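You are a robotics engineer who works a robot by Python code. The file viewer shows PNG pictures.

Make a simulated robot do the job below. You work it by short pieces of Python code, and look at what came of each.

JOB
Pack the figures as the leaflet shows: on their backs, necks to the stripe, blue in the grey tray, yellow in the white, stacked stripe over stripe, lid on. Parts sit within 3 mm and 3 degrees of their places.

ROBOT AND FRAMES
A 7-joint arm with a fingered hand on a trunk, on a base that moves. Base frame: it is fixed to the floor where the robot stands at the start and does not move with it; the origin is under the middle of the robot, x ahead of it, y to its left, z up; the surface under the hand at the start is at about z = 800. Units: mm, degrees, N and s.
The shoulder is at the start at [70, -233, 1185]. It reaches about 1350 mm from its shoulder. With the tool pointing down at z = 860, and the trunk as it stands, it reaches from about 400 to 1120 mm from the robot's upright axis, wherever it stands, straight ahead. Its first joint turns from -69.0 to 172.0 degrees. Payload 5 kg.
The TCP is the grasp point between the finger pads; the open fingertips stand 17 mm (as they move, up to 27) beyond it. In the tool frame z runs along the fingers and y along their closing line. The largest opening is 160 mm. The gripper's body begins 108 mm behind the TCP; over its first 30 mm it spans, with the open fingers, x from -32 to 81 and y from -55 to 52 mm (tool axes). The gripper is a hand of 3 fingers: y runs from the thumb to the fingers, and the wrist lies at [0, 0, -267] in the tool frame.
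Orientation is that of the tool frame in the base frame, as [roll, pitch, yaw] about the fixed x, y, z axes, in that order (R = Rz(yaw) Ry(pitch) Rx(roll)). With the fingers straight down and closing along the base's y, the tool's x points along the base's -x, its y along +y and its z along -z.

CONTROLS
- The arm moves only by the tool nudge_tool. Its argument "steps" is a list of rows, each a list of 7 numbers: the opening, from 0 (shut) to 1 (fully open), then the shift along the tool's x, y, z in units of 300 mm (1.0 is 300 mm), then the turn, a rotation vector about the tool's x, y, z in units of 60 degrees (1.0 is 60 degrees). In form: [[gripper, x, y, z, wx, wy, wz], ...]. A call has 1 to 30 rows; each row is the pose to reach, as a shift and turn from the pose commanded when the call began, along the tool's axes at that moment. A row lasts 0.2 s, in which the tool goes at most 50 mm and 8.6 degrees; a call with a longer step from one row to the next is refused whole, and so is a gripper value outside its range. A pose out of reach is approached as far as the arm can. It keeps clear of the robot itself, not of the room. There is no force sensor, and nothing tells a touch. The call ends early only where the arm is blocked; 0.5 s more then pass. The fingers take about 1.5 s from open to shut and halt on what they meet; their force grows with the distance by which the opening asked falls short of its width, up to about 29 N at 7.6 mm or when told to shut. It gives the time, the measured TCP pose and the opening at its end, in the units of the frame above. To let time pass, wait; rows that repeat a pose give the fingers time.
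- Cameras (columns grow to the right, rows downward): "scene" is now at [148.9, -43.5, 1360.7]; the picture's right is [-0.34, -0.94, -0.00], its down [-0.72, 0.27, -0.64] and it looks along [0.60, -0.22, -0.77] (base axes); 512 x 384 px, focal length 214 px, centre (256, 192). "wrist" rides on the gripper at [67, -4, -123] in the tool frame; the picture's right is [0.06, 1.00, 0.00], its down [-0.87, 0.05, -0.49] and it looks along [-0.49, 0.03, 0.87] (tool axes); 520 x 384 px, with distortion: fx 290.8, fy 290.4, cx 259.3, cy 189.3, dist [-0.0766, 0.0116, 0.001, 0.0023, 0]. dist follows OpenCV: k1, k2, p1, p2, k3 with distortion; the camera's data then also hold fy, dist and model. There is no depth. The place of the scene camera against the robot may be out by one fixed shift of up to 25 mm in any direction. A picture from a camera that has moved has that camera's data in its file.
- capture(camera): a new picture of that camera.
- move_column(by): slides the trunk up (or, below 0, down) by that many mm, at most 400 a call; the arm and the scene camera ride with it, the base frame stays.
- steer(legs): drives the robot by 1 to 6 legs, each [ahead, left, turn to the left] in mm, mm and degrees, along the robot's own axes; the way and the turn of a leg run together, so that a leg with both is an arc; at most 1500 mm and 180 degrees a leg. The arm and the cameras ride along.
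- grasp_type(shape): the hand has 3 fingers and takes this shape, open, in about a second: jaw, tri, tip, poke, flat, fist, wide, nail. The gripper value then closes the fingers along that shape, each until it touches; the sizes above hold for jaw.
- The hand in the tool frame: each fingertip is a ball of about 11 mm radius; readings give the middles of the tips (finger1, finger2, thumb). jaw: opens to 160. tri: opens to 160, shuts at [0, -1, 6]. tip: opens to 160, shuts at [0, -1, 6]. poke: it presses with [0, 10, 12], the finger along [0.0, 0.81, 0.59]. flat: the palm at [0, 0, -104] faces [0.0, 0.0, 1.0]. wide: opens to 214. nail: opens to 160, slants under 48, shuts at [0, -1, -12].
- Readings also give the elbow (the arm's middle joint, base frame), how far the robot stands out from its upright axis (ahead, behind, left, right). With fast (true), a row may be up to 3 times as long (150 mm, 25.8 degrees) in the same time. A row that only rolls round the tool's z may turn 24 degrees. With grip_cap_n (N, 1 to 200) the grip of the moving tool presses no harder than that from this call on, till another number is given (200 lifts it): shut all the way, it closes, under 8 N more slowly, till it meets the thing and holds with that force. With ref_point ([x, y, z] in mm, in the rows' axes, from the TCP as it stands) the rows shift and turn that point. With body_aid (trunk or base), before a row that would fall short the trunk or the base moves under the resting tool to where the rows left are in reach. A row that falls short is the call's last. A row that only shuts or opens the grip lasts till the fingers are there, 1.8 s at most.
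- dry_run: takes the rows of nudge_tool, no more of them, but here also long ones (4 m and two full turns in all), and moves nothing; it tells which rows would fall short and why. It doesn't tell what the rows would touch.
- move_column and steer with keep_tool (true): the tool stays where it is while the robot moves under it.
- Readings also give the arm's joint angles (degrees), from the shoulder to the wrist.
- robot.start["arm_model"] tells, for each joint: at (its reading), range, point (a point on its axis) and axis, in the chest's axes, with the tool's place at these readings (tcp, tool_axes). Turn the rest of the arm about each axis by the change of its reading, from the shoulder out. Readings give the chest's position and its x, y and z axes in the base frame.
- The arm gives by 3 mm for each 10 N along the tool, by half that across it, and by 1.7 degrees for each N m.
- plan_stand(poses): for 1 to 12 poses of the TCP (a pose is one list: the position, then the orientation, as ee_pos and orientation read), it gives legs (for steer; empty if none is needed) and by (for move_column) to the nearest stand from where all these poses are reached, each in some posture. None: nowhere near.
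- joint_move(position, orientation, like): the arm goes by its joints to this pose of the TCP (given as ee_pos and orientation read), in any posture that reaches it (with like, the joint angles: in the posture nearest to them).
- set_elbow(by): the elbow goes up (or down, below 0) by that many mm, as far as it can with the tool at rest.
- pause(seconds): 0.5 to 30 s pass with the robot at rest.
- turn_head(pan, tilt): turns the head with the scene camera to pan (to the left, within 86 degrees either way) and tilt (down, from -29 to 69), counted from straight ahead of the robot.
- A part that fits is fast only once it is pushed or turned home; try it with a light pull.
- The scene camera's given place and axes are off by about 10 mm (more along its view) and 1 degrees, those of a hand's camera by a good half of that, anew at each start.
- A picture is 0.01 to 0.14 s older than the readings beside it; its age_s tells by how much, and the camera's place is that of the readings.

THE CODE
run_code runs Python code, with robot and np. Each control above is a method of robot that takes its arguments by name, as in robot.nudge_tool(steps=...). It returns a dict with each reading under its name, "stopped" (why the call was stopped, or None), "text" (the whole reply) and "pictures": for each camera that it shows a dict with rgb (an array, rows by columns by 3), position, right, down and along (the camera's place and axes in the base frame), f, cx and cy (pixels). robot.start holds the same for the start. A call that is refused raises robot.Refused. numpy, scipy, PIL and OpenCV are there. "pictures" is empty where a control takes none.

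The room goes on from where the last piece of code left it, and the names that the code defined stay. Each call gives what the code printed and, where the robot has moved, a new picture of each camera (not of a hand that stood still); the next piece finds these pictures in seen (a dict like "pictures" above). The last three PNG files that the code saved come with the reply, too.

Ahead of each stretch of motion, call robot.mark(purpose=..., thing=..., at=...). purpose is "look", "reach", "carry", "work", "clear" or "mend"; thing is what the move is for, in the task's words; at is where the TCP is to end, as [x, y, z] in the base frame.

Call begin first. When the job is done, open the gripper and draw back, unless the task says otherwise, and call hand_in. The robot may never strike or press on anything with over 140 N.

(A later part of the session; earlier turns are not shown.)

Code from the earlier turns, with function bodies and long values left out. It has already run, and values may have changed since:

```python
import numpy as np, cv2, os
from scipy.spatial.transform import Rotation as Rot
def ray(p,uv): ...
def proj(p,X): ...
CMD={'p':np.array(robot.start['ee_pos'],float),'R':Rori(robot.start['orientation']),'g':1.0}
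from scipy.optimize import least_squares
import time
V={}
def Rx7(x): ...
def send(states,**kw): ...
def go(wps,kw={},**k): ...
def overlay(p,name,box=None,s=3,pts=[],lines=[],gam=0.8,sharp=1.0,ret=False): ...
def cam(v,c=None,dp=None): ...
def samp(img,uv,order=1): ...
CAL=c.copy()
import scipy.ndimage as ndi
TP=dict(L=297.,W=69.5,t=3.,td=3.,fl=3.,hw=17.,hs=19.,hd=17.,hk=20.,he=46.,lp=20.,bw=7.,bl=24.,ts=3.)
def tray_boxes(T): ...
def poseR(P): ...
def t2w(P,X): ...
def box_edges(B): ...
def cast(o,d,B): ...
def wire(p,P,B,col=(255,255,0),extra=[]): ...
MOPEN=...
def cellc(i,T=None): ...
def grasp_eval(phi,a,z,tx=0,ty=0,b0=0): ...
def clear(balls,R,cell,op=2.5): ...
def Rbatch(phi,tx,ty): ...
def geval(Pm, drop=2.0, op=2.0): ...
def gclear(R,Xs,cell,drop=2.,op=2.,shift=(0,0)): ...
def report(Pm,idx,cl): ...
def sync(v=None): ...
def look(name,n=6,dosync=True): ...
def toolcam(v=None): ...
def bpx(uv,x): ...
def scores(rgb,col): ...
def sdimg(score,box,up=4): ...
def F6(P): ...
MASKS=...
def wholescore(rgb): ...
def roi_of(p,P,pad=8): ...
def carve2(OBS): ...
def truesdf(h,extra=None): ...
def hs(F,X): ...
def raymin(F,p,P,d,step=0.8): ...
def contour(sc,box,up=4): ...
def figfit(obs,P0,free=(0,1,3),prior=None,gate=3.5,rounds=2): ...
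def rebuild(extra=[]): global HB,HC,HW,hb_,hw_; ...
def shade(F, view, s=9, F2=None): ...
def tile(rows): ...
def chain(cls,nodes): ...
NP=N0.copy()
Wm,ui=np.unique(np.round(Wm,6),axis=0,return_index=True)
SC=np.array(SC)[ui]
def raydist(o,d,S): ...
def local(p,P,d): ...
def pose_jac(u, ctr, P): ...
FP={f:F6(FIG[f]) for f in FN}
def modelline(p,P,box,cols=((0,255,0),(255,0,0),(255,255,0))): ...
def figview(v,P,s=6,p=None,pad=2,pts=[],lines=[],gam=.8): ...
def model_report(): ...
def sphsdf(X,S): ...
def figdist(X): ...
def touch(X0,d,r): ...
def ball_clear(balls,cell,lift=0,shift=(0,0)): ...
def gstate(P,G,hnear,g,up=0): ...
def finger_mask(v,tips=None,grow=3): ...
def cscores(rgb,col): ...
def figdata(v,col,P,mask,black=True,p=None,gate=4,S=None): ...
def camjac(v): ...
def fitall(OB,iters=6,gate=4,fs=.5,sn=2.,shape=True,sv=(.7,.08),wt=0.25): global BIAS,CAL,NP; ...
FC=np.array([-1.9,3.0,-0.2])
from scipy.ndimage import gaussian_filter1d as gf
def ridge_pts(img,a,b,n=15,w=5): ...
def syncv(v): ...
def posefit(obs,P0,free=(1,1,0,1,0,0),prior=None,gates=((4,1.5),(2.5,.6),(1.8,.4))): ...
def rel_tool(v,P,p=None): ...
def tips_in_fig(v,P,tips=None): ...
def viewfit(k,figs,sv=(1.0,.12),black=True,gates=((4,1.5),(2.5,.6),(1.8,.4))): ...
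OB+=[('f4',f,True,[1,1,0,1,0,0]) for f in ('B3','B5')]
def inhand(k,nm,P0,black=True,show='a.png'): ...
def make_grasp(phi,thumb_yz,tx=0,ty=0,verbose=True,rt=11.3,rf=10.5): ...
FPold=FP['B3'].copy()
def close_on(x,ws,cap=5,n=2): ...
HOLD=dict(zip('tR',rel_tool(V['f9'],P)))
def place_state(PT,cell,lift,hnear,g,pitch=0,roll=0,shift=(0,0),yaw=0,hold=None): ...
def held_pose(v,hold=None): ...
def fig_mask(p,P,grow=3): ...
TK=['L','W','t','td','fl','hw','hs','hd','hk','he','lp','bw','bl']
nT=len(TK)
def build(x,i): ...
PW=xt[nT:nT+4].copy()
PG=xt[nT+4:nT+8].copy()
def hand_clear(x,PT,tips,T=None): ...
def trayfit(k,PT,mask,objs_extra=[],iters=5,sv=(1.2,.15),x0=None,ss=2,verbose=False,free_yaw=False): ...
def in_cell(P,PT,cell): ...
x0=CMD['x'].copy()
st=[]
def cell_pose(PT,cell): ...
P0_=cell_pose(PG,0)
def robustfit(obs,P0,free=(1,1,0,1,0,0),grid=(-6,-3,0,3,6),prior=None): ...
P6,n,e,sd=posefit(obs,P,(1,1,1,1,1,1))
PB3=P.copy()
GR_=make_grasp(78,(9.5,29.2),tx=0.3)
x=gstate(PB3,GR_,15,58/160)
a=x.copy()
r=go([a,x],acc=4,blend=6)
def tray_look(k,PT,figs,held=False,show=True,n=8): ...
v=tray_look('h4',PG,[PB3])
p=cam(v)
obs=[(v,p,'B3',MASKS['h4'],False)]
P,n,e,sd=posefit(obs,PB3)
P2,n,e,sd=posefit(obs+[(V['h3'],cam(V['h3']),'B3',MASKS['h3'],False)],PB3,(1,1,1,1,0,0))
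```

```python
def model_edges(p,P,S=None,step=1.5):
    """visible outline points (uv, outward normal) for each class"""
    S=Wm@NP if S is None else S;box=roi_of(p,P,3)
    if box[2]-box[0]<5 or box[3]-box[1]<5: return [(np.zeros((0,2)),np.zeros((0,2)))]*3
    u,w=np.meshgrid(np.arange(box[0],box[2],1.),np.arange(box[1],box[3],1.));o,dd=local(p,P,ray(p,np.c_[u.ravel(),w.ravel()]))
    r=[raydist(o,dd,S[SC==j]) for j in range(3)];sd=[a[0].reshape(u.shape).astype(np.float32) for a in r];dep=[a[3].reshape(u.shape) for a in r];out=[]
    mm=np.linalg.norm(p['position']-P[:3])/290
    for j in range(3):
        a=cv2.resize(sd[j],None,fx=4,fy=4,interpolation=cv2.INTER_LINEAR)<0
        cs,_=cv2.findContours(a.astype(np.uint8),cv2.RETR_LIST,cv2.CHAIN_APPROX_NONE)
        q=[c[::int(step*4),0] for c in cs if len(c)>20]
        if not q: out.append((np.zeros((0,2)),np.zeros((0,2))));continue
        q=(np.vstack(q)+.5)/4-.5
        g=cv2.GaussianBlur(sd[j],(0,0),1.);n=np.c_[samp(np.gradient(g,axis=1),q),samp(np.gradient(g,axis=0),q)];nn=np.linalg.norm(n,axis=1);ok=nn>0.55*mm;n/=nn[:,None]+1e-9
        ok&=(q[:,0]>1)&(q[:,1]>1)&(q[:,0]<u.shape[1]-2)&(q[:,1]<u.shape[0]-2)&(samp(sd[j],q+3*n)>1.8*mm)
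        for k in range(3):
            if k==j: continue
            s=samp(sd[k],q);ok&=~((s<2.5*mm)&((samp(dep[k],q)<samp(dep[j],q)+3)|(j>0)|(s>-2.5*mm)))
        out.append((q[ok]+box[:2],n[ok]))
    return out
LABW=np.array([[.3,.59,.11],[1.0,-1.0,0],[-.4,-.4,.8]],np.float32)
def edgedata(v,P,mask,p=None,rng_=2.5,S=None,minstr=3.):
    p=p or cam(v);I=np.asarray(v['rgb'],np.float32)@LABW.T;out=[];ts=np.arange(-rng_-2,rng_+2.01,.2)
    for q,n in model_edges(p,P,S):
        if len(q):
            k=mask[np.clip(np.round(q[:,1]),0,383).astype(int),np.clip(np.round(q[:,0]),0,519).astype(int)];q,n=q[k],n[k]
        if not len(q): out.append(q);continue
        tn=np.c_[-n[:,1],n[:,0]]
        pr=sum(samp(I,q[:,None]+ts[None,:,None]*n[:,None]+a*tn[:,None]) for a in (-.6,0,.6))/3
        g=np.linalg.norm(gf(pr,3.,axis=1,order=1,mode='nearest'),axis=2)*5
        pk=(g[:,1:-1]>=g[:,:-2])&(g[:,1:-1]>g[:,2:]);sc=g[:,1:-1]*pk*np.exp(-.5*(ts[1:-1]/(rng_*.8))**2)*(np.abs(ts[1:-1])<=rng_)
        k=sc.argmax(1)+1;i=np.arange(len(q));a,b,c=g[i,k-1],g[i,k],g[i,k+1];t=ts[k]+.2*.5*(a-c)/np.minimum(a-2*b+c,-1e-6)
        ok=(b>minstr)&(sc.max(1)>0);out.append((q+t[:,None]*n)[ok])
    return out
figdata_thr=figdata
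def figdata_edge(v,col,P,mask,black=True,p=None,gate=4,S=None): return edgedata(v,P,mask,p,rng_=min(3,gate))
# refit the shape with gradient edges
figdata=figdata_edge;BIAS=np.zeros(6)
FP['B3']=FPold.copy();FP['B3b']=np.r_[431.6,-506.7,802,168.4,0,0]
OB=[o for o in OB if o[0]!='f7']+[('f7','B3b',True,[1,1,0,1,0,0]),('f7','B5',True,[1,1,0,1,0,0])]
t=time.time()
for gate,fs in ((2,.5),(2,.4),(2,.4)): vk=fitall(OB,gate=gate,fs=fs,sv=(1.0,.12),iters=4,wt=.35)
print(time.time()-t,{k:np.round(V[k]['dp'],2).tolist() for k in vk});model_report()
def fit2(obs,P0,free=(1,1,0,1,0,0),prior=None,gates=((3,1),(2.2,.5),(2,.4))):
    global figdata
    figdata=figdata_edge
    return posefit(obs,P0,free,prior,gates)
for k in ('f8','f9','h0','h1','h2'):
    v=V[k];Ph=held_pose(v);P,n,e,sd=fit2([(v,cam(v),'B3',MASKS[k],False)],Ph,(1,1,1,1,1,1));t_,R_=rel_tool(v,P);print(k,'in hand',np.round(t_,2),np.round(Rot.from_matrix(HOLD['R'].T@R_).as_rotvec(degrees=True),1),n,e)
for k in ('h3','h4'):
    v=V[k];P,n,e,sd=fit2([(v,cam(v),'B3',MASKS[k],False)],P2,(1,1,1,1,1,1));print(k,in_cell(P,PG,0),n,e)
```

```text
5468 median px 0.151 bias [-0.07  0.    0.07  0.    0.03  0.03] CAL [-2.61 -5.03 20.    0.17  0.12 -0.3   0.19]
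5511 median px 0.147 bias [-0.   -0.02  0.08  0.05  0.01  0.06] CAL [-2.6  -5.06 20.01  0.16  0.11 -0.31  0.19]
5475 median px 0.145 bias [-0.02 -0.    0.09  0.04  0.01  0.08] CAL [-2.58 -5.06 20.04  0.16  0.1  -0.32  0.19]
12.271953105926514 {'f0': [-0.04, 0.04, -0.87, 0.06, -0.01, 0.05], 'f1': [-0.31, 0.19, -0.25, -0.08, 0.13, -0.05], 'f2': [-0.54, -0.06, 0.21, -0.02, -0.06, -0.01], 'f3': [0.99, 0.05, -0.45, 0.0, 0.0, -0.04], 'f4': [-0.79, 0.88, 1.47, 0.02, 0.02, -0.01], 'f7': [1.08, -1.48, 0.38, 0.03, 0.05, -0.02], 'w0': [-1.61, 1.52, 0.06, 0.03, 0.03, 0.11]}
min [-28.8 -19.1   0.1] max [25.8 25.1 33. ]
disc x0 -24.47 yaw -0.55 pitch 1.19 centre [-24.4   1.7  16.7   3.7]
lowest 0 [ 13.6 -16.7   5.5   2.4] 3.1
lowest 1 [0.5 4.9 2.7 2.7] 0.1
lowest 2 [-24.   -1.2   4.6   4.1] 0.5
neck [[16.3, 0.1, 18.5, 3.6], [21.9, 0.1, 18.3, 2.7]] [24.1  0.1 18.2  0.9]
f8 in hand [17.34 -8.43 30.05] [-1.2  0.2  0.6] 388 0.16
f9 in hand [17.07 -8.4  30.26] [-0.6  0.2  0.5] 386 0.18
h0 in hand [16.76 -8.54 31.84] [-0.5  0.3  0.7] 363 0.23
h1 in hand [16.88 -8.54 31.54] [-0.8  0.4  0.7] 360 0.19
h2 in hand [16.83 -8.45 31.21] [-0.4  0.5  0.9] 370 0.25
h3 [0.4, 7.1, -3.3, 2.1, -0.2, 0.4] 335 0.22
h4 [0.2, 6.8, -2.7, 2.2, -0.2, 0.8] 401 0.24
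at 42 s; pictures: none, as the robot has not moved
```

```python
def fit2(obs,P0,free=(1,1,0,1,0,0),prior=None,gates=((3,1),(2.2,.5),(2,.4))):
    P=np.array(P0,float);S=Wm@NP;fr=np.array(free,float);b=np.zeros(3)
    for gate,fs in gates:
        data=[(p,[ray(p,q) if len(q) else q for q in edgedata(v,P,m,p,rng_=gate)]) for v,p,nm,m,black in obs]
        for it in range(5):
            H=np.eye(9)*1e-3;g=np.zeros(9);al=[]
            for p,Q in data:
                mm=np.linalg.norm(p['position']-P[:3])/290
                for c_,d in enumerate(Q):
                    if not len(d): continue
                    ii=np.nonzero(SC==c_)[0];o,dd=local(p,P,d);s,k,u,_=raydist(o,dd,S[ii]);s=s-b[c_]*mm
                    J=np.zeros((len(s),9));J[:,:6]=pose_jac(u,S[ii[k],:3],P)*fr;J[:,6+c_]=-mm;w=0.35/(1+(s/(fs*max(mm,.6)/.6))**2)/(mm*.5)**2
                    H+=J.T@(J*w[:,None]);g+=J.T@(w*s);al.append(s/mm)
            if prior is not None: H[:6,:6]+=np.diag(1/np.array(prior[1],float)**2);g[:6]+=fr*(P-prior[0])/np.array(prior[1],float)**2
            H[6:,6:]+=np.eye(3)/.4**2;g[6:]+=b/.4**2
            dx=-np.linalg.solve(H,g);P=P+dx[:6];b=b+dx[6:]
    al=np.concatenate(al)
    return P,len(al),round(float(np.median(np.abs(al))),2),np.round(b,2)
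for k in ('f8','f9','h0','h1','h2'):
    v=V[k];Ph=held_pose(v);P,n,e,sd=fit2([(v,cam(v),'B3',MASKS[k],False)],Ph,(1,1,1,1,1,1));t_,R_=rel_tool(v,P);print(k,'in hand',np.round(t_,2),np.round(Rot.from_matrix(HOLD['R'].T@R_).as_rotvec(degrees=True),1),n,e,sd)
for k in ('h3','h4'):
    v=V[k];P,n,e,sd=fit2([(v,cam(v),'B3',MASKS[k],False)],P2,(1,1,1,1,1,1));print(k,in_cell(P,PG,0),n,e,sd)
# edge-based tray fit
def tray_edges(p,P,B,step=2.,others=[]):
    R=poseR(P);o=R.T@(p['position']-np.array(P[:3]));X=[];D=[];E=[]
    for ei,(a,b) in enumerate(box_edges(B)):
        L=np.linalg.norm(b-a)
        if L<5: continue
        n=max(2,int(L/step));t=np.linspace(1.5/L,1-1.5/L,n);X.append(a+(b-a)*t[:,None]);D.append(np.tile((b-a)/L,(n,1)));E.append(np.c_[np.full(n,ei),t])
    X=np.vstack(X);D=np.vstack(D);E=np.vstack(E);d=X-o;L=np.linalg.norm(d,axis=1);d/=L[:,None]
    tt,_=cast(o,d,B);vis=tt>L-.5
    nn=np.cross(d,D);nn/=np.linalg.norm(nn,axis=1,keepdims=True)+1e-9;ids=[]
    grp={};lut=np.array([grp.setdefault((nm=='stripe',ax),len(grp)) for nm,_,_ in B for ax in range(3)]+[-1])
    px=L[:,None]/290
    for a in (-3.,-1.6,-.25,.25,1.6,3.):
        dd=X+a*px*nn-o;dd/=np.linalg.norm(dd,axis=1,keepdims=True);t_,i_=cast(o,dd,B);ids.append(lut[i_])
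    ids=np.array(ids);ok=vis&(ids[2]!=ids[3])&(ids[0]==ids[2])&(ids[1]==ids[2])&(ids[4]==ids[3])&(ids[5]==ids[3])
    for P2_,B2 in others:
        R2=poseR(P2_);t_,_=cast(R2.T@(p['position']-P2_[:3]),d@R.T@R2,B2);ok&=t_>L-1
    return X[ok],D[ok],E[ok]
def tray_obs(v,p,P,B,mask,rng_=2.2,others=[],minstr=2.):
    X,D,E=tray_edges(p,P,B,others=others);q=proj(p,t2w(P,X));tn=proj(p,t2w(P,X+D*.5))-q;tn/=np.linalg.norm(tn,axis=1,keepdims=True)+1e-9;n=np.c_[-tn[:,1],tn[:,0]]
    k=(q[:,0]>4)&(q[:,0]<515)&(q[:,1]>4)&(q[:,1]<379);k[k]&=mask[np.round(q[k,1]).astype(int),np.round(q[k,0]).astype(int)]
    q,n,tn,E=q[k],n[k],tn[k],E[k]
    if not len(q): return E,q,n,np.zeros(0)
    I=np.asarray(v['rgb'],np.float32)@(LABW*[[1],[.5],[.5]]).T.astype(np.float32);ts=np.arange(-rng_-2,rng_+2.01,.2)
    pr=sum(samp(I,q[:,None]+ts[None,:,None]*n[:,None]+a*tn[:,None]) for a in (-1.2,0,1.2))/3
    g=np.linalg.norm(gf(pr,2.5,axis=1,order=1,mode='nearest'),axis=2)*5
    pk=(g[:,1:-1]>=g[:,:-2])&(g[:,1:-1]>g[:,2:]);sc=g[:,1:-1]*pk*np.exp(-.5*(ts[1:-1]/(rng_*.8))**2)*(np.abs(ts[1:-1])<=rng_)
    k=sc.argmax(1)+1;i=np.arange(len(q));a,b,c=g[i,k-1],g[i,k],g[i,k+1];t=ts[k]+.2*.5*(a-c)/np.minimum(a-2*b+c,-1e-6)
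    ok=(b>minstr)&(sc.max(1)>0)
    return E[ok],(q+t[:,None]*n)[ok],n[ok],np.minimum(b[ok]/8,1)
def edge_X(B,E):
    ed=np.array(box_edges(B));a=ed[E[:,0].astype(int)];return a[:,0]+(a[:,1]-a[:,0])*E[:,1:2]
def edgefit(views,build,x0,prior,ranges=(3,2.2,2),ret=False):
    """views: (view,mask); build(x,i)->(cam,pose,boxes,others)"""
    x=np.array(x0,float);pm,ps=map(np.array,prior)
    for rg in ranges:
        ob=[]
        for i,(v,m) in enumerate(views):
            p,P,B,oth=build(x,i);ob.append(tray_obs(v,p,P,B,m,rg,oth))
        def f(x):
            r=[]
            for i,(E,q,n,w) in enumerate(ob):
                if not len(q): continue
                p,P,B,_=build(x,i);r.append(((proj(p,t2w(P,edge_X(B,E)))-q)*n).sum(1))
            return np.concatenate(r)
        w0=np.concatenate([o[3] for o in ob])
        for it in range(3):
            r=f(x);J=np.stack([(f(x+e*.02)-r)/.02 for e in np.eye(len(x))],1);w=w0*0.15/(1+(r/(.25*rg))**2)/.4**2
            H=J.T@(J*w[:,None])+np.diag(1/ps**2);x=x-np.linalg.solve(H,J.T@(w*r)+(x-pm)/ps**2)
    r=f(x)
    if ret: return x,ob,r
    return x,np.sqrt(np.diag(np.linalg.inv(H))),len(r),round(float(np.median(np.abs(r))),2)
VL=[('w0',0),('f0',0),('g0',1),('f0',1),('h0',1),('h1',1),('h2',1),('h3',1),('h4',1)];vn=['g0','h0','h1','h2','h3','h4']
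OFF={k:nT+8+6*i for i,k in enumerate(vn)}
def build(x,i):
    T=dict(TP);T.update(zip(TK,x[:nT]));nm,o=VL[i];c=CAL+np.r_[x[-6:],0]
    return cam(V[nm],c,dp=x[OFF[nm]:OFF[nm]+6] if nm in OFF else None),x[nT+4*o:nT+4*o+4],tray_boxes(T),[]
def msk(k):
    if k in('h0','h1','h2'): return MASKS[k]&fig_mask(cam(V[k]),held_pose(V[k]))
    if k in('h3','h4'): return MASKS[k]&fig_mask(cam(V[k]),P2)
    return MOPEN
x0=np.r_[[TP[k] for k in TK],PW,PG,np.concatenate([V[k]['dp'] for k in vn]),np.zeros(6)];pm=x0.copy();pm[nT+8:]=0
t=time.time();x,sd,n,e=edgefit([(V[k],msk(k)) for k,_ in VL],build,x0,(pm,[2]*nT+[9]*8+[1,1,1,.12,.12,.12]*len(vn)+[.3,.3,.3,.1,.1,.1]))
print(time.time()-t,n,e,{k:(round(float(a),1),round(float(b),2)) for k,a,b in zip(TK,x,sd)});print(np.round(x[nT:nT+8],2).tolist());print(np.round(x[nT+8:].reshape(-1,6),2));xt=x.copy()
```

```text
f8 in hand [17.36 -8.45 29.97] [-1.2  0.1  0.5] 387 0.16 [-0.05 -0.1  -0.04]
f9 in hand [17.12 -8.46 30.04] [-0.6 -0.1  0.4] 390 0.16 [-0.07 -0.11 -0.07]
h0 in hand [16.77 -8.57 31.74] [-0.5  0.2  0.6] 366 0.22 [-0.05 -0.02 -0.02]
h1 in hand [16.85 -8.55 31.63] [-0.8  0.4  0.7] 360 0.17 [0.01 0.07 0.05]
h2 in hand [16.73 -8.36 31.52] [-0.4  0.8  0.9] 366 0.23 [0.12 0.02 0.21]
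h3 [0.5, 7.2, -3.7, 2.0, -0.3, 0.1] 333 0.19 [0.06 0.23 0.12]
h4 [0.3, 6.9, -2.9, 2.1, -0.3, 0.8] 401 0.24 [0.06 0.14 0.12]
6.813754320144653 4021 0.17 {'L': (291.5, 0.46), 'W': (68.0, 0.14), 't': (3.1, 0.04), 'td': (3.2, 0.12), 'fl': (3.1, 0.43), 'hw': (19.6, 0.48), 'hs': (19.8, 0.42), 'hd': (17.7, 0.44), 'hk': (20.5, 0.44), 'he': (45.4, 0.43), 'lp': (18.5, 0.11), 'bw': (9.2, 0.16), 'bl': (21.9, 0.14)}
[699.71, -498.61, 804.77, 130.89, 698.88, -0.08, 805.95, -59.93]
[[ 0.5   0.23  0.03  0.01 -0.02 -0.03]
 [-0.26  0.68 -0.65  0.07  0.02 -0.03]
 [ 0.41  0.57  0.59  0.05 -0.02 -0.05]
 [-0.08 -0.03  0.02  0.05  0.02 -0.14]
 [-0.12 -1.46  0.64  0.02  0.04  0.07]
 [-0.38 -0.13 -0.63  0.03  0.1   0.17]
 [-0.06  0.02  0.02  0.04  0.11  0.11]]
at 42 s; pictures: none, as the robot has not moved
```

```python
TP.update(zip(TK,map(float,xt[:nT])));PW=xt[nT:nT+4].copy();PG=xt[nT+4:nT+8].copy();CAL=CAL+np.r_[xt[-6:],0]
for k in vn: V[k]['dp']=xt[OFF[k]:OFF[k]+6].copy()
FC=np.array([-1.6,3.0,0.2])
for k in ('h1','h2'):
    v=V[k];P,n,e,sd=fit2([(v,cam(v),'B3',MASKS[k],False)],held_pose(v),(1,1,1,1,1,1));print(k,in_cell(P,PG,0),n,e,sd)
for k in ('h3','h4'):
    v=V[k];P,n,e,sd=fit2([(v,cam(v),'B3',MASKS[k],False)],P2,(1,1,1,1,1,1));print(k,in_cell(P,PG,0),n,e,sd)
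obs=[(V[k],cam(V[k]),'B3',MASKS[k],False) for k in ('h3','h4')]
PB3,n,e,sd=fit2(obs,P2,(1,1,1,1,0,0));print(in_cell(PB3,PG,0),PB3)
v=V['h4'];p=cam(v)
overlay(v,'a.png',(130,50,380,330),5,lines=wire(p,PG,tray_boxes(TP))+modelline(p,PB3,roi_of(p,PB3)),gam=0.5)
overlay(V['h0'],'b.png',(225,195,345,375),7,gam=0.55,sharp=1.5)
```

```text
h1 [0.6, -0.2, 16.8, 1.0, -1.0, -1.4] 362 0.18 [0.   0.06 0.04]
h2 [0.1, 0.2, 3.4, 0.8, -0.1, -1.8] 369 0.22 [0.12 0.01 0.2 ]
h3 [0.7, 6.8, -2.5, 2.1, -0.4, 0.0] 336 0.2 [0.05 0.24 0.12]
h4 [0.5, 6.8, -2.2, 2.3, -0.3, 0.5] 399 0.24 [0.06 0.14 0.13]
[0.6, 6.9, -2.2, 2.1, 0.0, 0.0] [603.51701498 -58.00569894 806.6092184  -57.85563797   0.
   0.        ]
at 42 s; pictures: a.png, b.png
```

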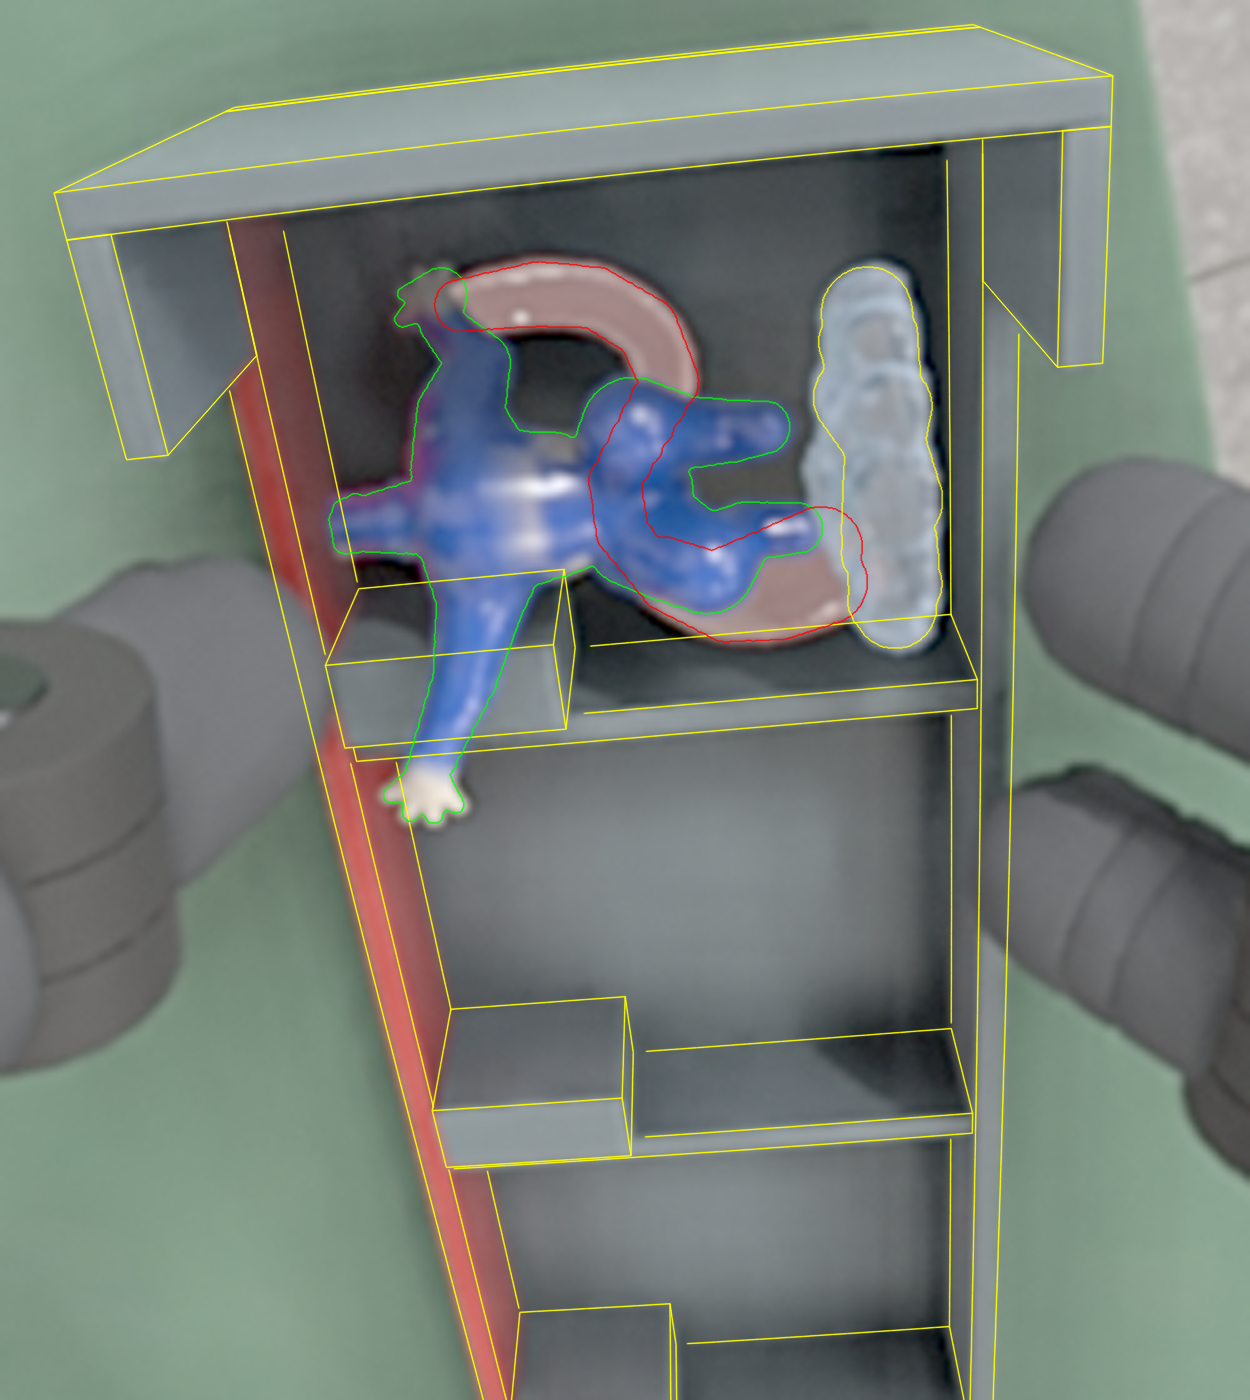

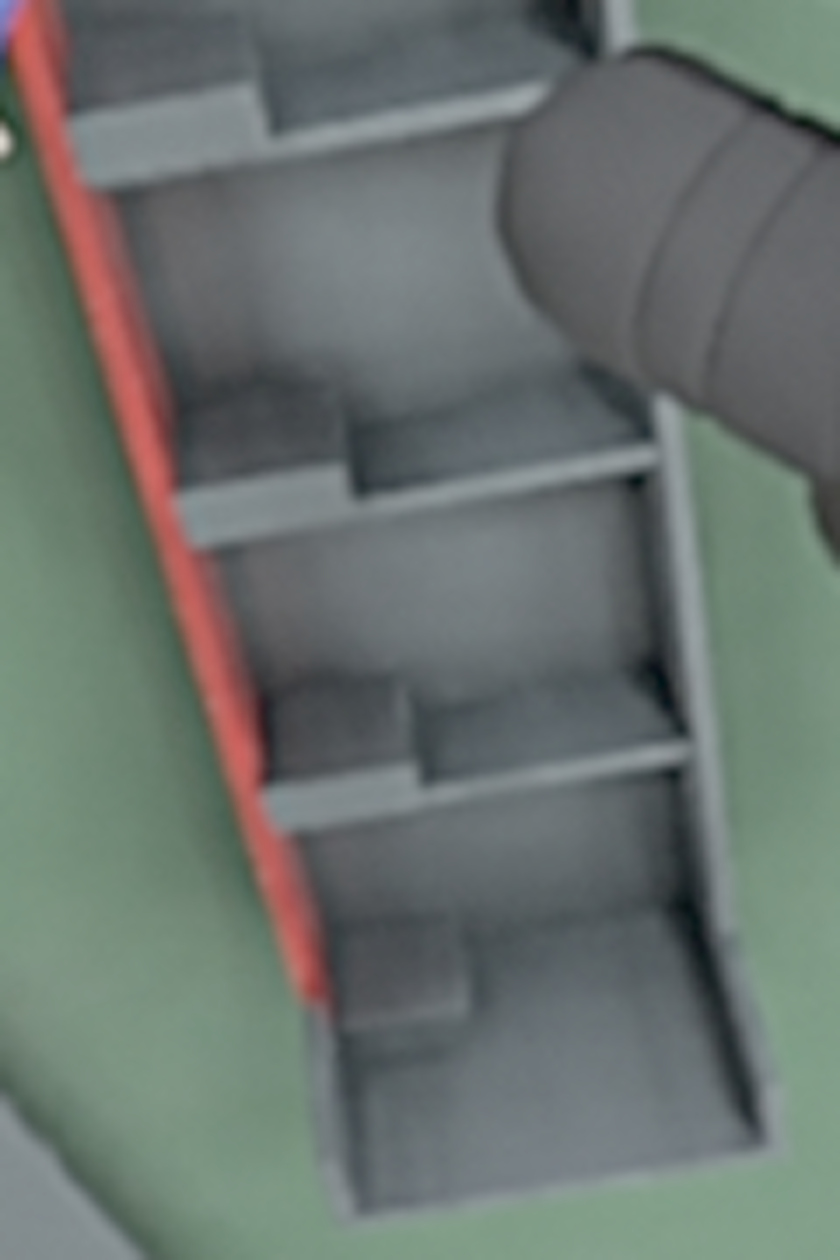

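```python
TP['fl']=1.5
def make_push(xf=-24.5,zf=28.5,xt=20.3,zt=31.6,side=1,rt=11.3,rf=10.5):
    F,nf=touch(np.array([xf,side*50.,zf]),np.array([0,-side,0.]),rf);T,nt=touch(np.array([xt,side*50.,zt]),np.array([0,-side,0.]),rt)
    d=F-T;D=np.sqrt(d@d-15**2-1.2**2)
    loc=np.array([15*side,D,1.2])
    s=least_squares(lambda a:Rx7([0,0,0,a[0],a[1],0])@loc-d,[85,0]).x;R=Rx7([0,0,0,s[0],s[1],0])
    print('F',np.round(F,1),np.round(nf,2),'T',np.round(T,1),np.round(nt,2),'phi,tx',np.round(s,1),'w',round(D-22,1))
    return dict(R=R,tcp=T+R[:,1]*(D/2+.3)-R[:,2]*4.9,w=D-22,phi=s[0])
GP=make_push()
def tips_for(w): return np.array([[15,w/2+10.6,6.1],[-15,w/2+10.6,6.1],[0,-w/2-11.4,4.9]])
def path_clear(st,PT,figs):
    out=[]
    for x in st:
        tp=tips_for(x[6]*160);X=x[:3]+tp@Rx7(x).T
        f=np.min([figdist((X-P[:3])@poseR(P))[0]-[10.5,10.5,11.3] for P in figs],0)
        out.append((hand_clear(x,PT,tp)[0].tolist(),np.round(f,1).tolist()))
    return out
syncv(V['h4'])
Pt=cell_pose(PG,0);ydir=poseR(PG)[:,1]
xe=gstate(Pt,GP,15,GP['w']/160)
def sh(x,d=(0,0,0),w=None):
    y=x.copy();y[:3]+=d
    if w is not None: y[6]=w/160
    return y
x0=CMD['x'].copy();xs=sh(xe,ydir*12)
st=[sh(x0,ydir*4+[0,0,3]),sh(x0,ydir*12+[0,0,8],54),sh(x0*.5+xs*.5,ydir*6+[0,0,9],46),sh(xs,ydir*0+[0,0,8],36),sh(xs,ydir*1+[0,0,4],GP['w']+3.5),sh(xs,ydir*.5+[0,0,1]),xs]
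for a in path_clear(st+[sh(xe,ydir*d) for d in (9,6,3,0)],PG,[PB3]): print(a)
```

```text
F [-24.5  25.8  28.5] [-0.02  0.93  0.38] T [20.3 36.3 31.6] [0.07 0.99 0.07] phi,tx [84.1  2.5] w 21.6
([6.7, 4.4, 4.9], [8.5, 20.5, 5.8])
([10.3, 8.9, 9.3], [11.0, 27.9, 3.7])
([8.9, 8.7, 10.5], [10.6, 32.5, 4.0])
([6.9, 7.3, 9.5], [11.1, 37.5, 7.8])
([4.5, 6.0, 6.6], [8.5, 36.5, 6.3])
([2.8, 4.8, 4.7], [6.6, 35.0, 5.0])
([1.8, 4.2, 3.9], [5.8, 34.3, 4.4])
([1.2, 4.2, 3.9], [3.0, 31.4, 1.5])
([1.1, 4.2, 3.9], [0.2, 28.5, -1.5])
([1.2, 4.2, 3.3], [-2.5, 25.6, -4.4])
([1.9, 4.2, 1.8], [-4.9, 22.8, -7.3])
at 42 s; pictures: none, as the robot has not moved
```

```python
robot.mark(purpose='mend',thing='blue figure',at=[float(q) for q in xe[:3]])
r=send(st+[sh(xe,ydir*d) for d in (9.5,7,4.8,3)]);print(r['fingertips'])
def tray_look(k,PT,figs,held=False,n=8,others=[],sv=(1.2,.15)):
    v=look(k,n,dosync=False);MASKS[k]=finger_mask(v);v['dp']=np.zeros(6);m=MASKS[k].copy()
    for P in figs: m&=fig_mask(cam(v),P,4)
    if held: m&=fig_mask(cam(v),held_pose(v),3)
    B=tray_boxes(TP)
    x,sd,n,e=edgefit([(v,m)],lambda x,i:(cam(v,dp=x),PT,B,others),np.zeros(6),(np.zeros(6),[sv[0]]*3+[sv[1]]*3),ranges=(5,4,3,2.2,2))
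    v['dp']=x;print('dp',np.round(x,2).tolist(),n,e);return v
def figure_in(k,nm,P0,PT,cell,free=(1,1,0,1,0,0)):
    v=V[k];p=cam(v);obs=[(v,p,nm,MASKS[k],False)];best=[]
    for dy in (-4,-2,0,2,4):
        for dx in (-1.5,1.5):
            Q=np.array(P0,float);Q[:3]+=poseR(Q)@[dx,dy,0]
            try: P,n,e,b=fit2(obs,Q,free,gates=((4,1.5),(3,.8),(2,.5)));best.append((n/(e+.2),P))
            except Exception as ex: pass
    P=max(best,key=lambda b:b[0])[1];P,n,e,b=fit2(obs,P,free);P6,n6,e6,_=fit2(obs,P,(1,1,1,1,1,1))
    print(nm,'cell',cell,in_cell(P,PT,cell),n,e,'free',in_cell(P6,PT,cell),e6);return P,P6
Pg=cell_pose(PG,0);Pg[:3]+=ydir*3
v=tray_look('h5',PG,[Pg]);P,P6=figure_in('h5','B3',Pg,PG,0);p=cam(v);print(np.round(tips_in_fig(v,P),1).tolist())
overlay(v,'a.png',(130,20,400,300),4.5,lines=wire(p,PG,tray_boxes(TP))+modelline(p,P,roi_of(p,P)),gam=0.55)
```

```text
t 44.8 cmd [ 6.3221e+02 -3.8360e+01  8.4278e+02  2.4170e+01  2.5000e+00 -0.0000e+00
  1.3000e-01] err [-0.21  2.06  0.72 -0.27  0.2  -0.1 ] w 21.7 q [7.9, 128.2, -43.0, 132.9, -42.5, 5.9, 5.1]
[[14.4, 20.6, 6.3], [-15.0, 20.1, 6.0], [0.0, -23.2, 4.4]]
h5 settled [631.51, -36.73, 843.4, 24.05, 2.67, -0.03] err [-0.71, 1.63, 0.61, -0.12, 0.17, -0.03] tips [[14.4, 20.6, 6.3], [-15.0, 20.1, 6.0], [0.0, -23.2, 4.4]]
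dp [1.13, -0.9, -1.22, -0.03, 0.09, 0.1] 758 0.27
B3 cell 0 [0.6, 3.8, 0.0, 0.1, 0.0, 0.0] 424 0.26 free [0.4, 4.0, -0.6, 0.2, 0.3, 0.6] 0.23
[[-24.5, 26.3, 27.7], [-20.9, 55.5, 28.0], [20.5, 36.0, 31.6]]
at 45 s; pictures: scene, wrist, a.png
```

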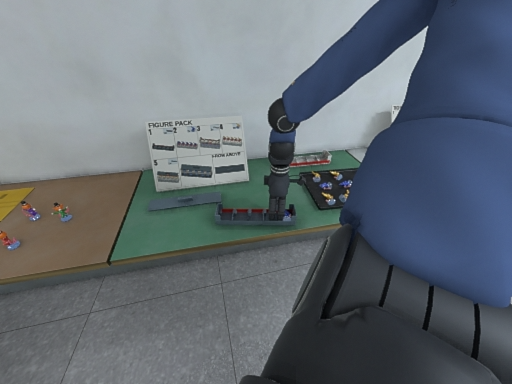

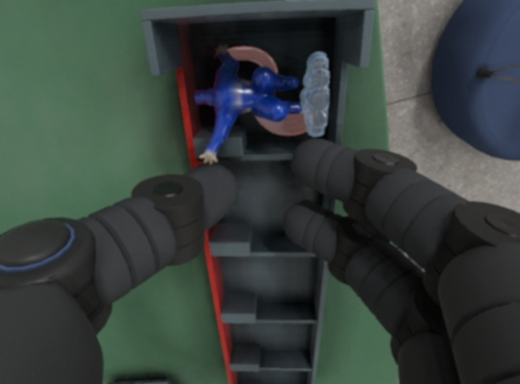

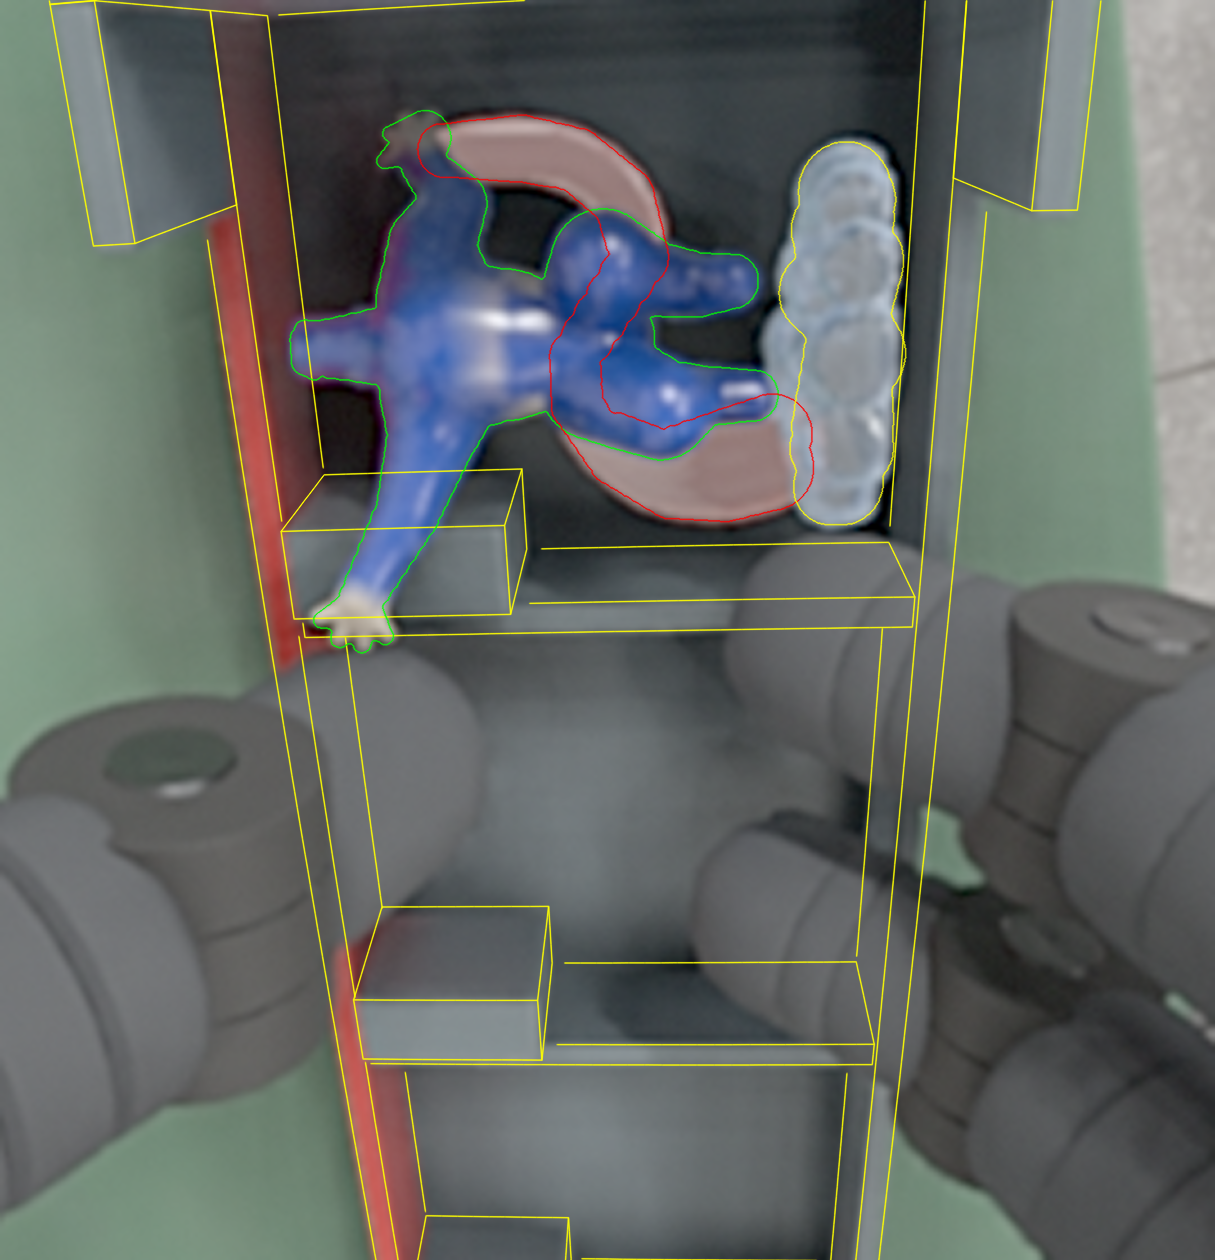

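```python
xa=CMD['x'].copy()
st=[sh(xa,-ydir*1.3),sh(xa,-ydir*2.6),sh(xa,-ydir*3.5),sh(xa,-ydir*3.5),sh(xa,-ydir*1+[0,0,3]),sh(xa,ydir*0+[0,0,12]),sh(xa,-ydir*4+[0,0,24],28),sh(xa,-ydir*10+[0,0,36],40)]
r=send(st)
v=tray_look('h6',PG,[cell_pose(PG,0)]);P,P6=figure_in('h6','B3',cell_pose(PG,0),PG,0);p=cam(v)
PLACED={('G',0):P}
overlay(v,'a.png',(130,0,400,300),4.5,lines=wire(p,PG,tray_boxes(TP))+modelline(p,P,roi_of(p,P)),gam=0.55)
```

```text
t 47.5 cmd [ 6.2356e+02 -4.3370e+01  8.7878e+02  2.4170e+01  2.5000e+00 -0.0000e+00
  2.5000e-01] err [-1.46  0.67  0.82 -0.27  0.2   0.  ] w 40.4 q [11.0, 131.9, -43.9, 133.4, -42.8, 9.8, 4.2]
h6 settled [622.58, -41.49, 879.12, 24.0, 2.65, 0.03] err [-0.98, 1.88, 0.34, -0.16, 0.15, 0.03] tips [[15.3, 30.2, 6.2], [-14.7, 30.5, 6.1], [-0.4, -31.7, 5.0]]
dp [0.33, 1.0, -1.23, 0.11, 0.11, 0.23] 561 0.32
B3 cell 0 [-2.2, 1.7, 0.0, 0.2, 0.0, 0.0] 325 0.22 free [-2.3, 1.8, -0.7, 0.3, -0.1, 0.6] 0.2
at 48 s; pictures: scene, wrist, a.png
```

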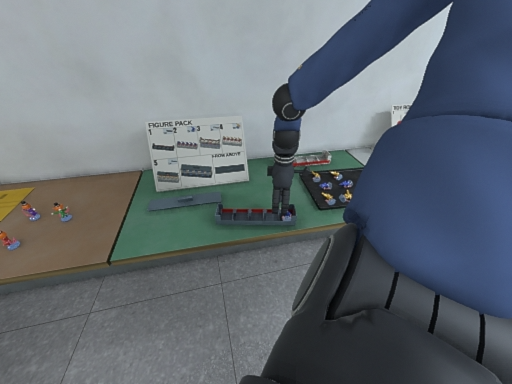

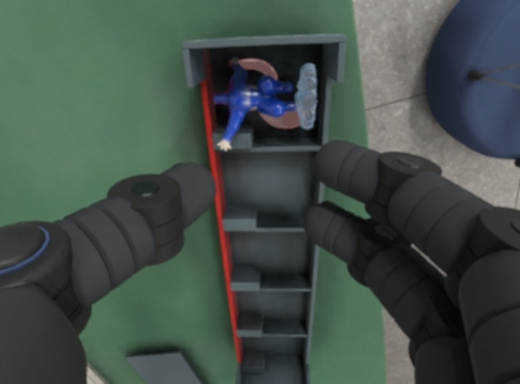

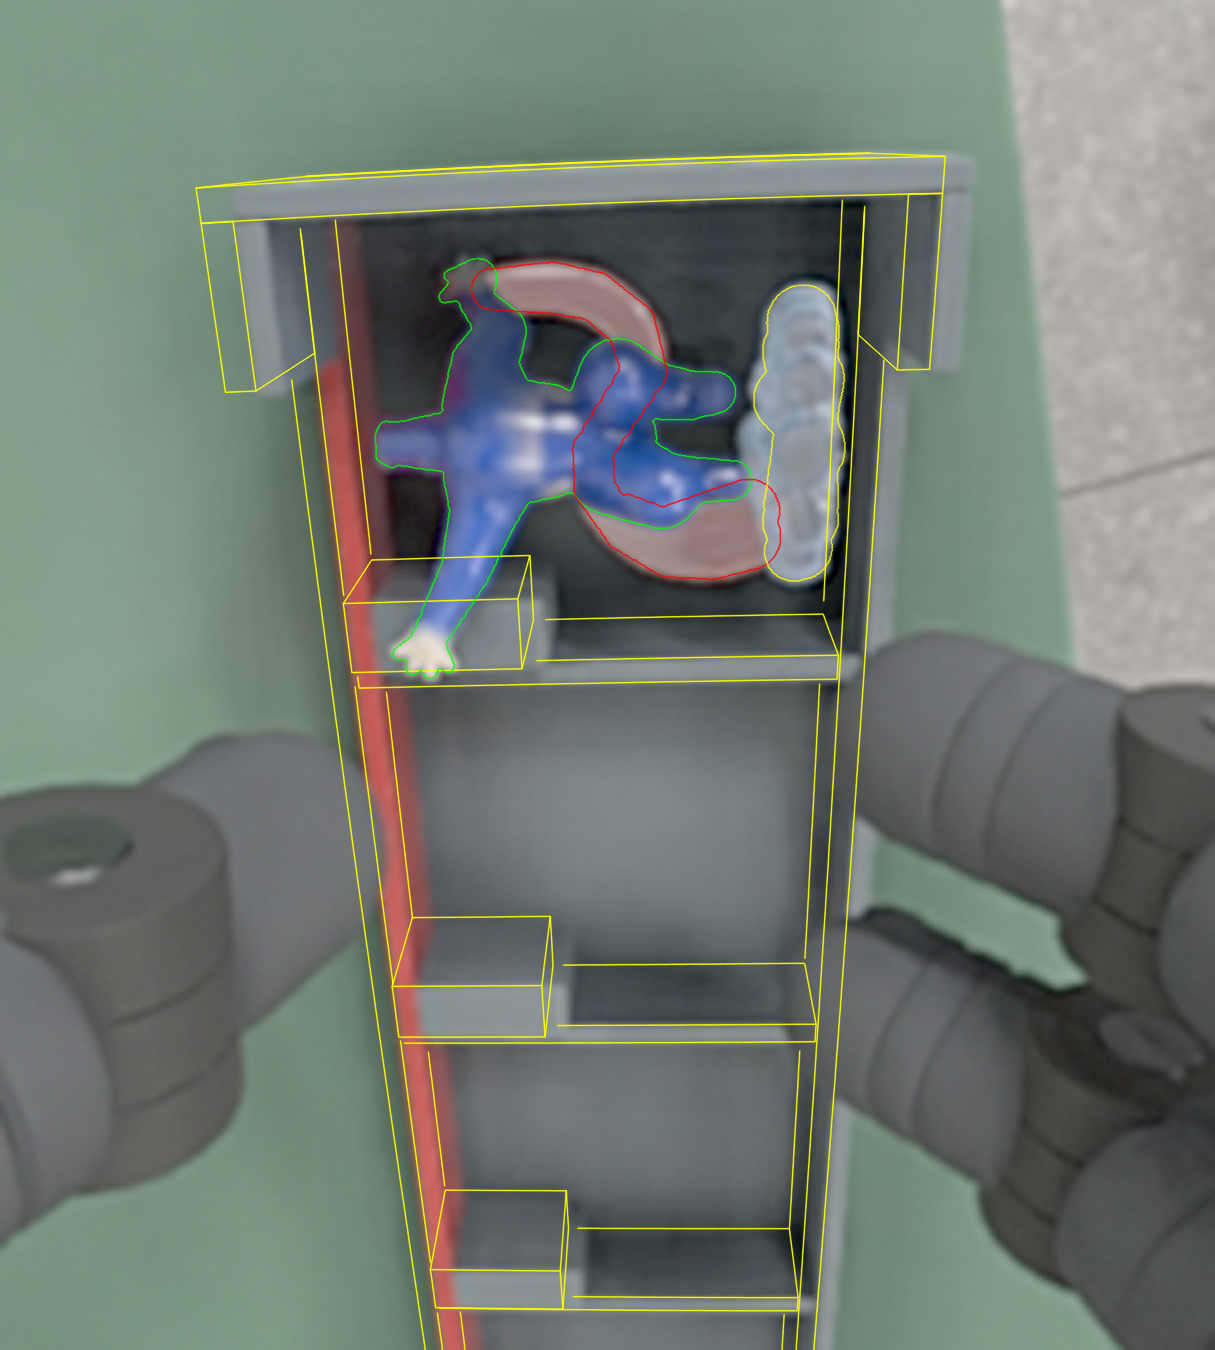

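```python
def tray_refit(k,PT,figs,held=False,others=[],sv=(1.2,.15),B=None):
    v=V[k];v['dp']=np.zeros(6);m=MASKS[k].copy()
    for P in figs: m&=fig_mask(cam(v),P,4)
    if held: m&=fig_mask(cam(v),held_pose(v),3)
    B=B or tray_boxes(TP);bl=lambda x,i:(cam(v,dp=x),PT,B,others);pr=(np.zeros(6),[sv[0]]*3+[sv[1]]*3);R=poseR(PT)
    # coarse search on edge strength
    p=cam(v);X,D,E=tray_edges(p,PT,B,others=others);I=np.asarray(v['rgb'],np.float32)@(LABW*[[1],[.5],[.5]]).T.astype(np.float32)
    I=cv2.GaussianBlur(I,(0,0),.7);gx_,gy_=np.gradient(I,axis=1),np.gradient(I,axis=0);Xw=t2w(PT,X);q=proj(p,Xw);tn=proj(p,t2w(PT,X+D*.5))-q;tn/=np.linalg.norm(tn,axis=1,keepdims=True)+1e-9
    ok=(q[:,0]>8)&(q[:,0]<511)&(q[:,1]>8)&(q[:,1]<375);ok[ok]&=ndi.binary_erosion(m,iterations=4,border_value=1)[np.round(q[ok,1]).astype(int),np.round(q[ok,0]).astype(int)];Xw,tn=Xw[ok],tn[ok];best=[]
    for dx in np.arange(-5,5.1,.5):
        for dy in np.arange(-5,5.1,.5):
            d=R@[dx,dy,0];q=proj(p,Xw-d);g=np.linalg.norm(-tn[:,1:]*samp(gx_,q)+tn[:,:1]*samp(gy_,q),axis=1);best.append((np.sqrt(np.minimum(g,12)).mean(),d))
    d=max(best,key=lambda b:b[0])[1]
    x,sd,n,e=edgefit([(v,m)],bl,np.r_[d,0,0,0],pr,ranges=(2.5,2.2,2,2))
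    v['dp']=x;print('dp',np.round(x,2).tolist(),n,e);return v
def tray_look(k,PT,figs,held=False,n=8,others=[],sv=(1.2,.15),B=None):
    v=look(k,n,dosync=False);MASKS[k]=finger_mask(v);return tray_refit(k,PT,figs,held,others,sv,B)
tray_refit('h5',PG,[Pg]);figure_in('h5','B3',Pg,PG,0)
v=tray_refit('h6',PG,[cell_pose(PG,0)]);P,P6=figure_in('h6','B3',cell_pose(PG,0),PG,0);p=cam(v)
PLACED={('G',0):P}
overlay(v,'a.png',(130,0,400,300),4.5,lines=wire(p,PG,tray_boxes(TP))+modelline(p,P,roi_of(p,P)),gam=0.55)
```

```text
dp [1.13, -0.9, -1.22, -0.03, 0.09, 0.1] 758 0.27
B3 cell 0 [0.6, 3.8, 0.0, 0.2, 0.0, 0.0] 422 0.26 free [0.4, 4.0, -0.6, 0.2, 0.3, 0.6] 0.23
dp [1.75, -1.63, -1.13, 0.03, 0.07, 0.16] 739 0.24
B3 cell 0 [0.9, 1.6, 0.0, 0.2, 0.0, 0.0] 325 0.21 free [0.8, 1.7, -0.6, 0.2, -0.1, 0.5] 0.2
at 48 s; pictures: a.png
```

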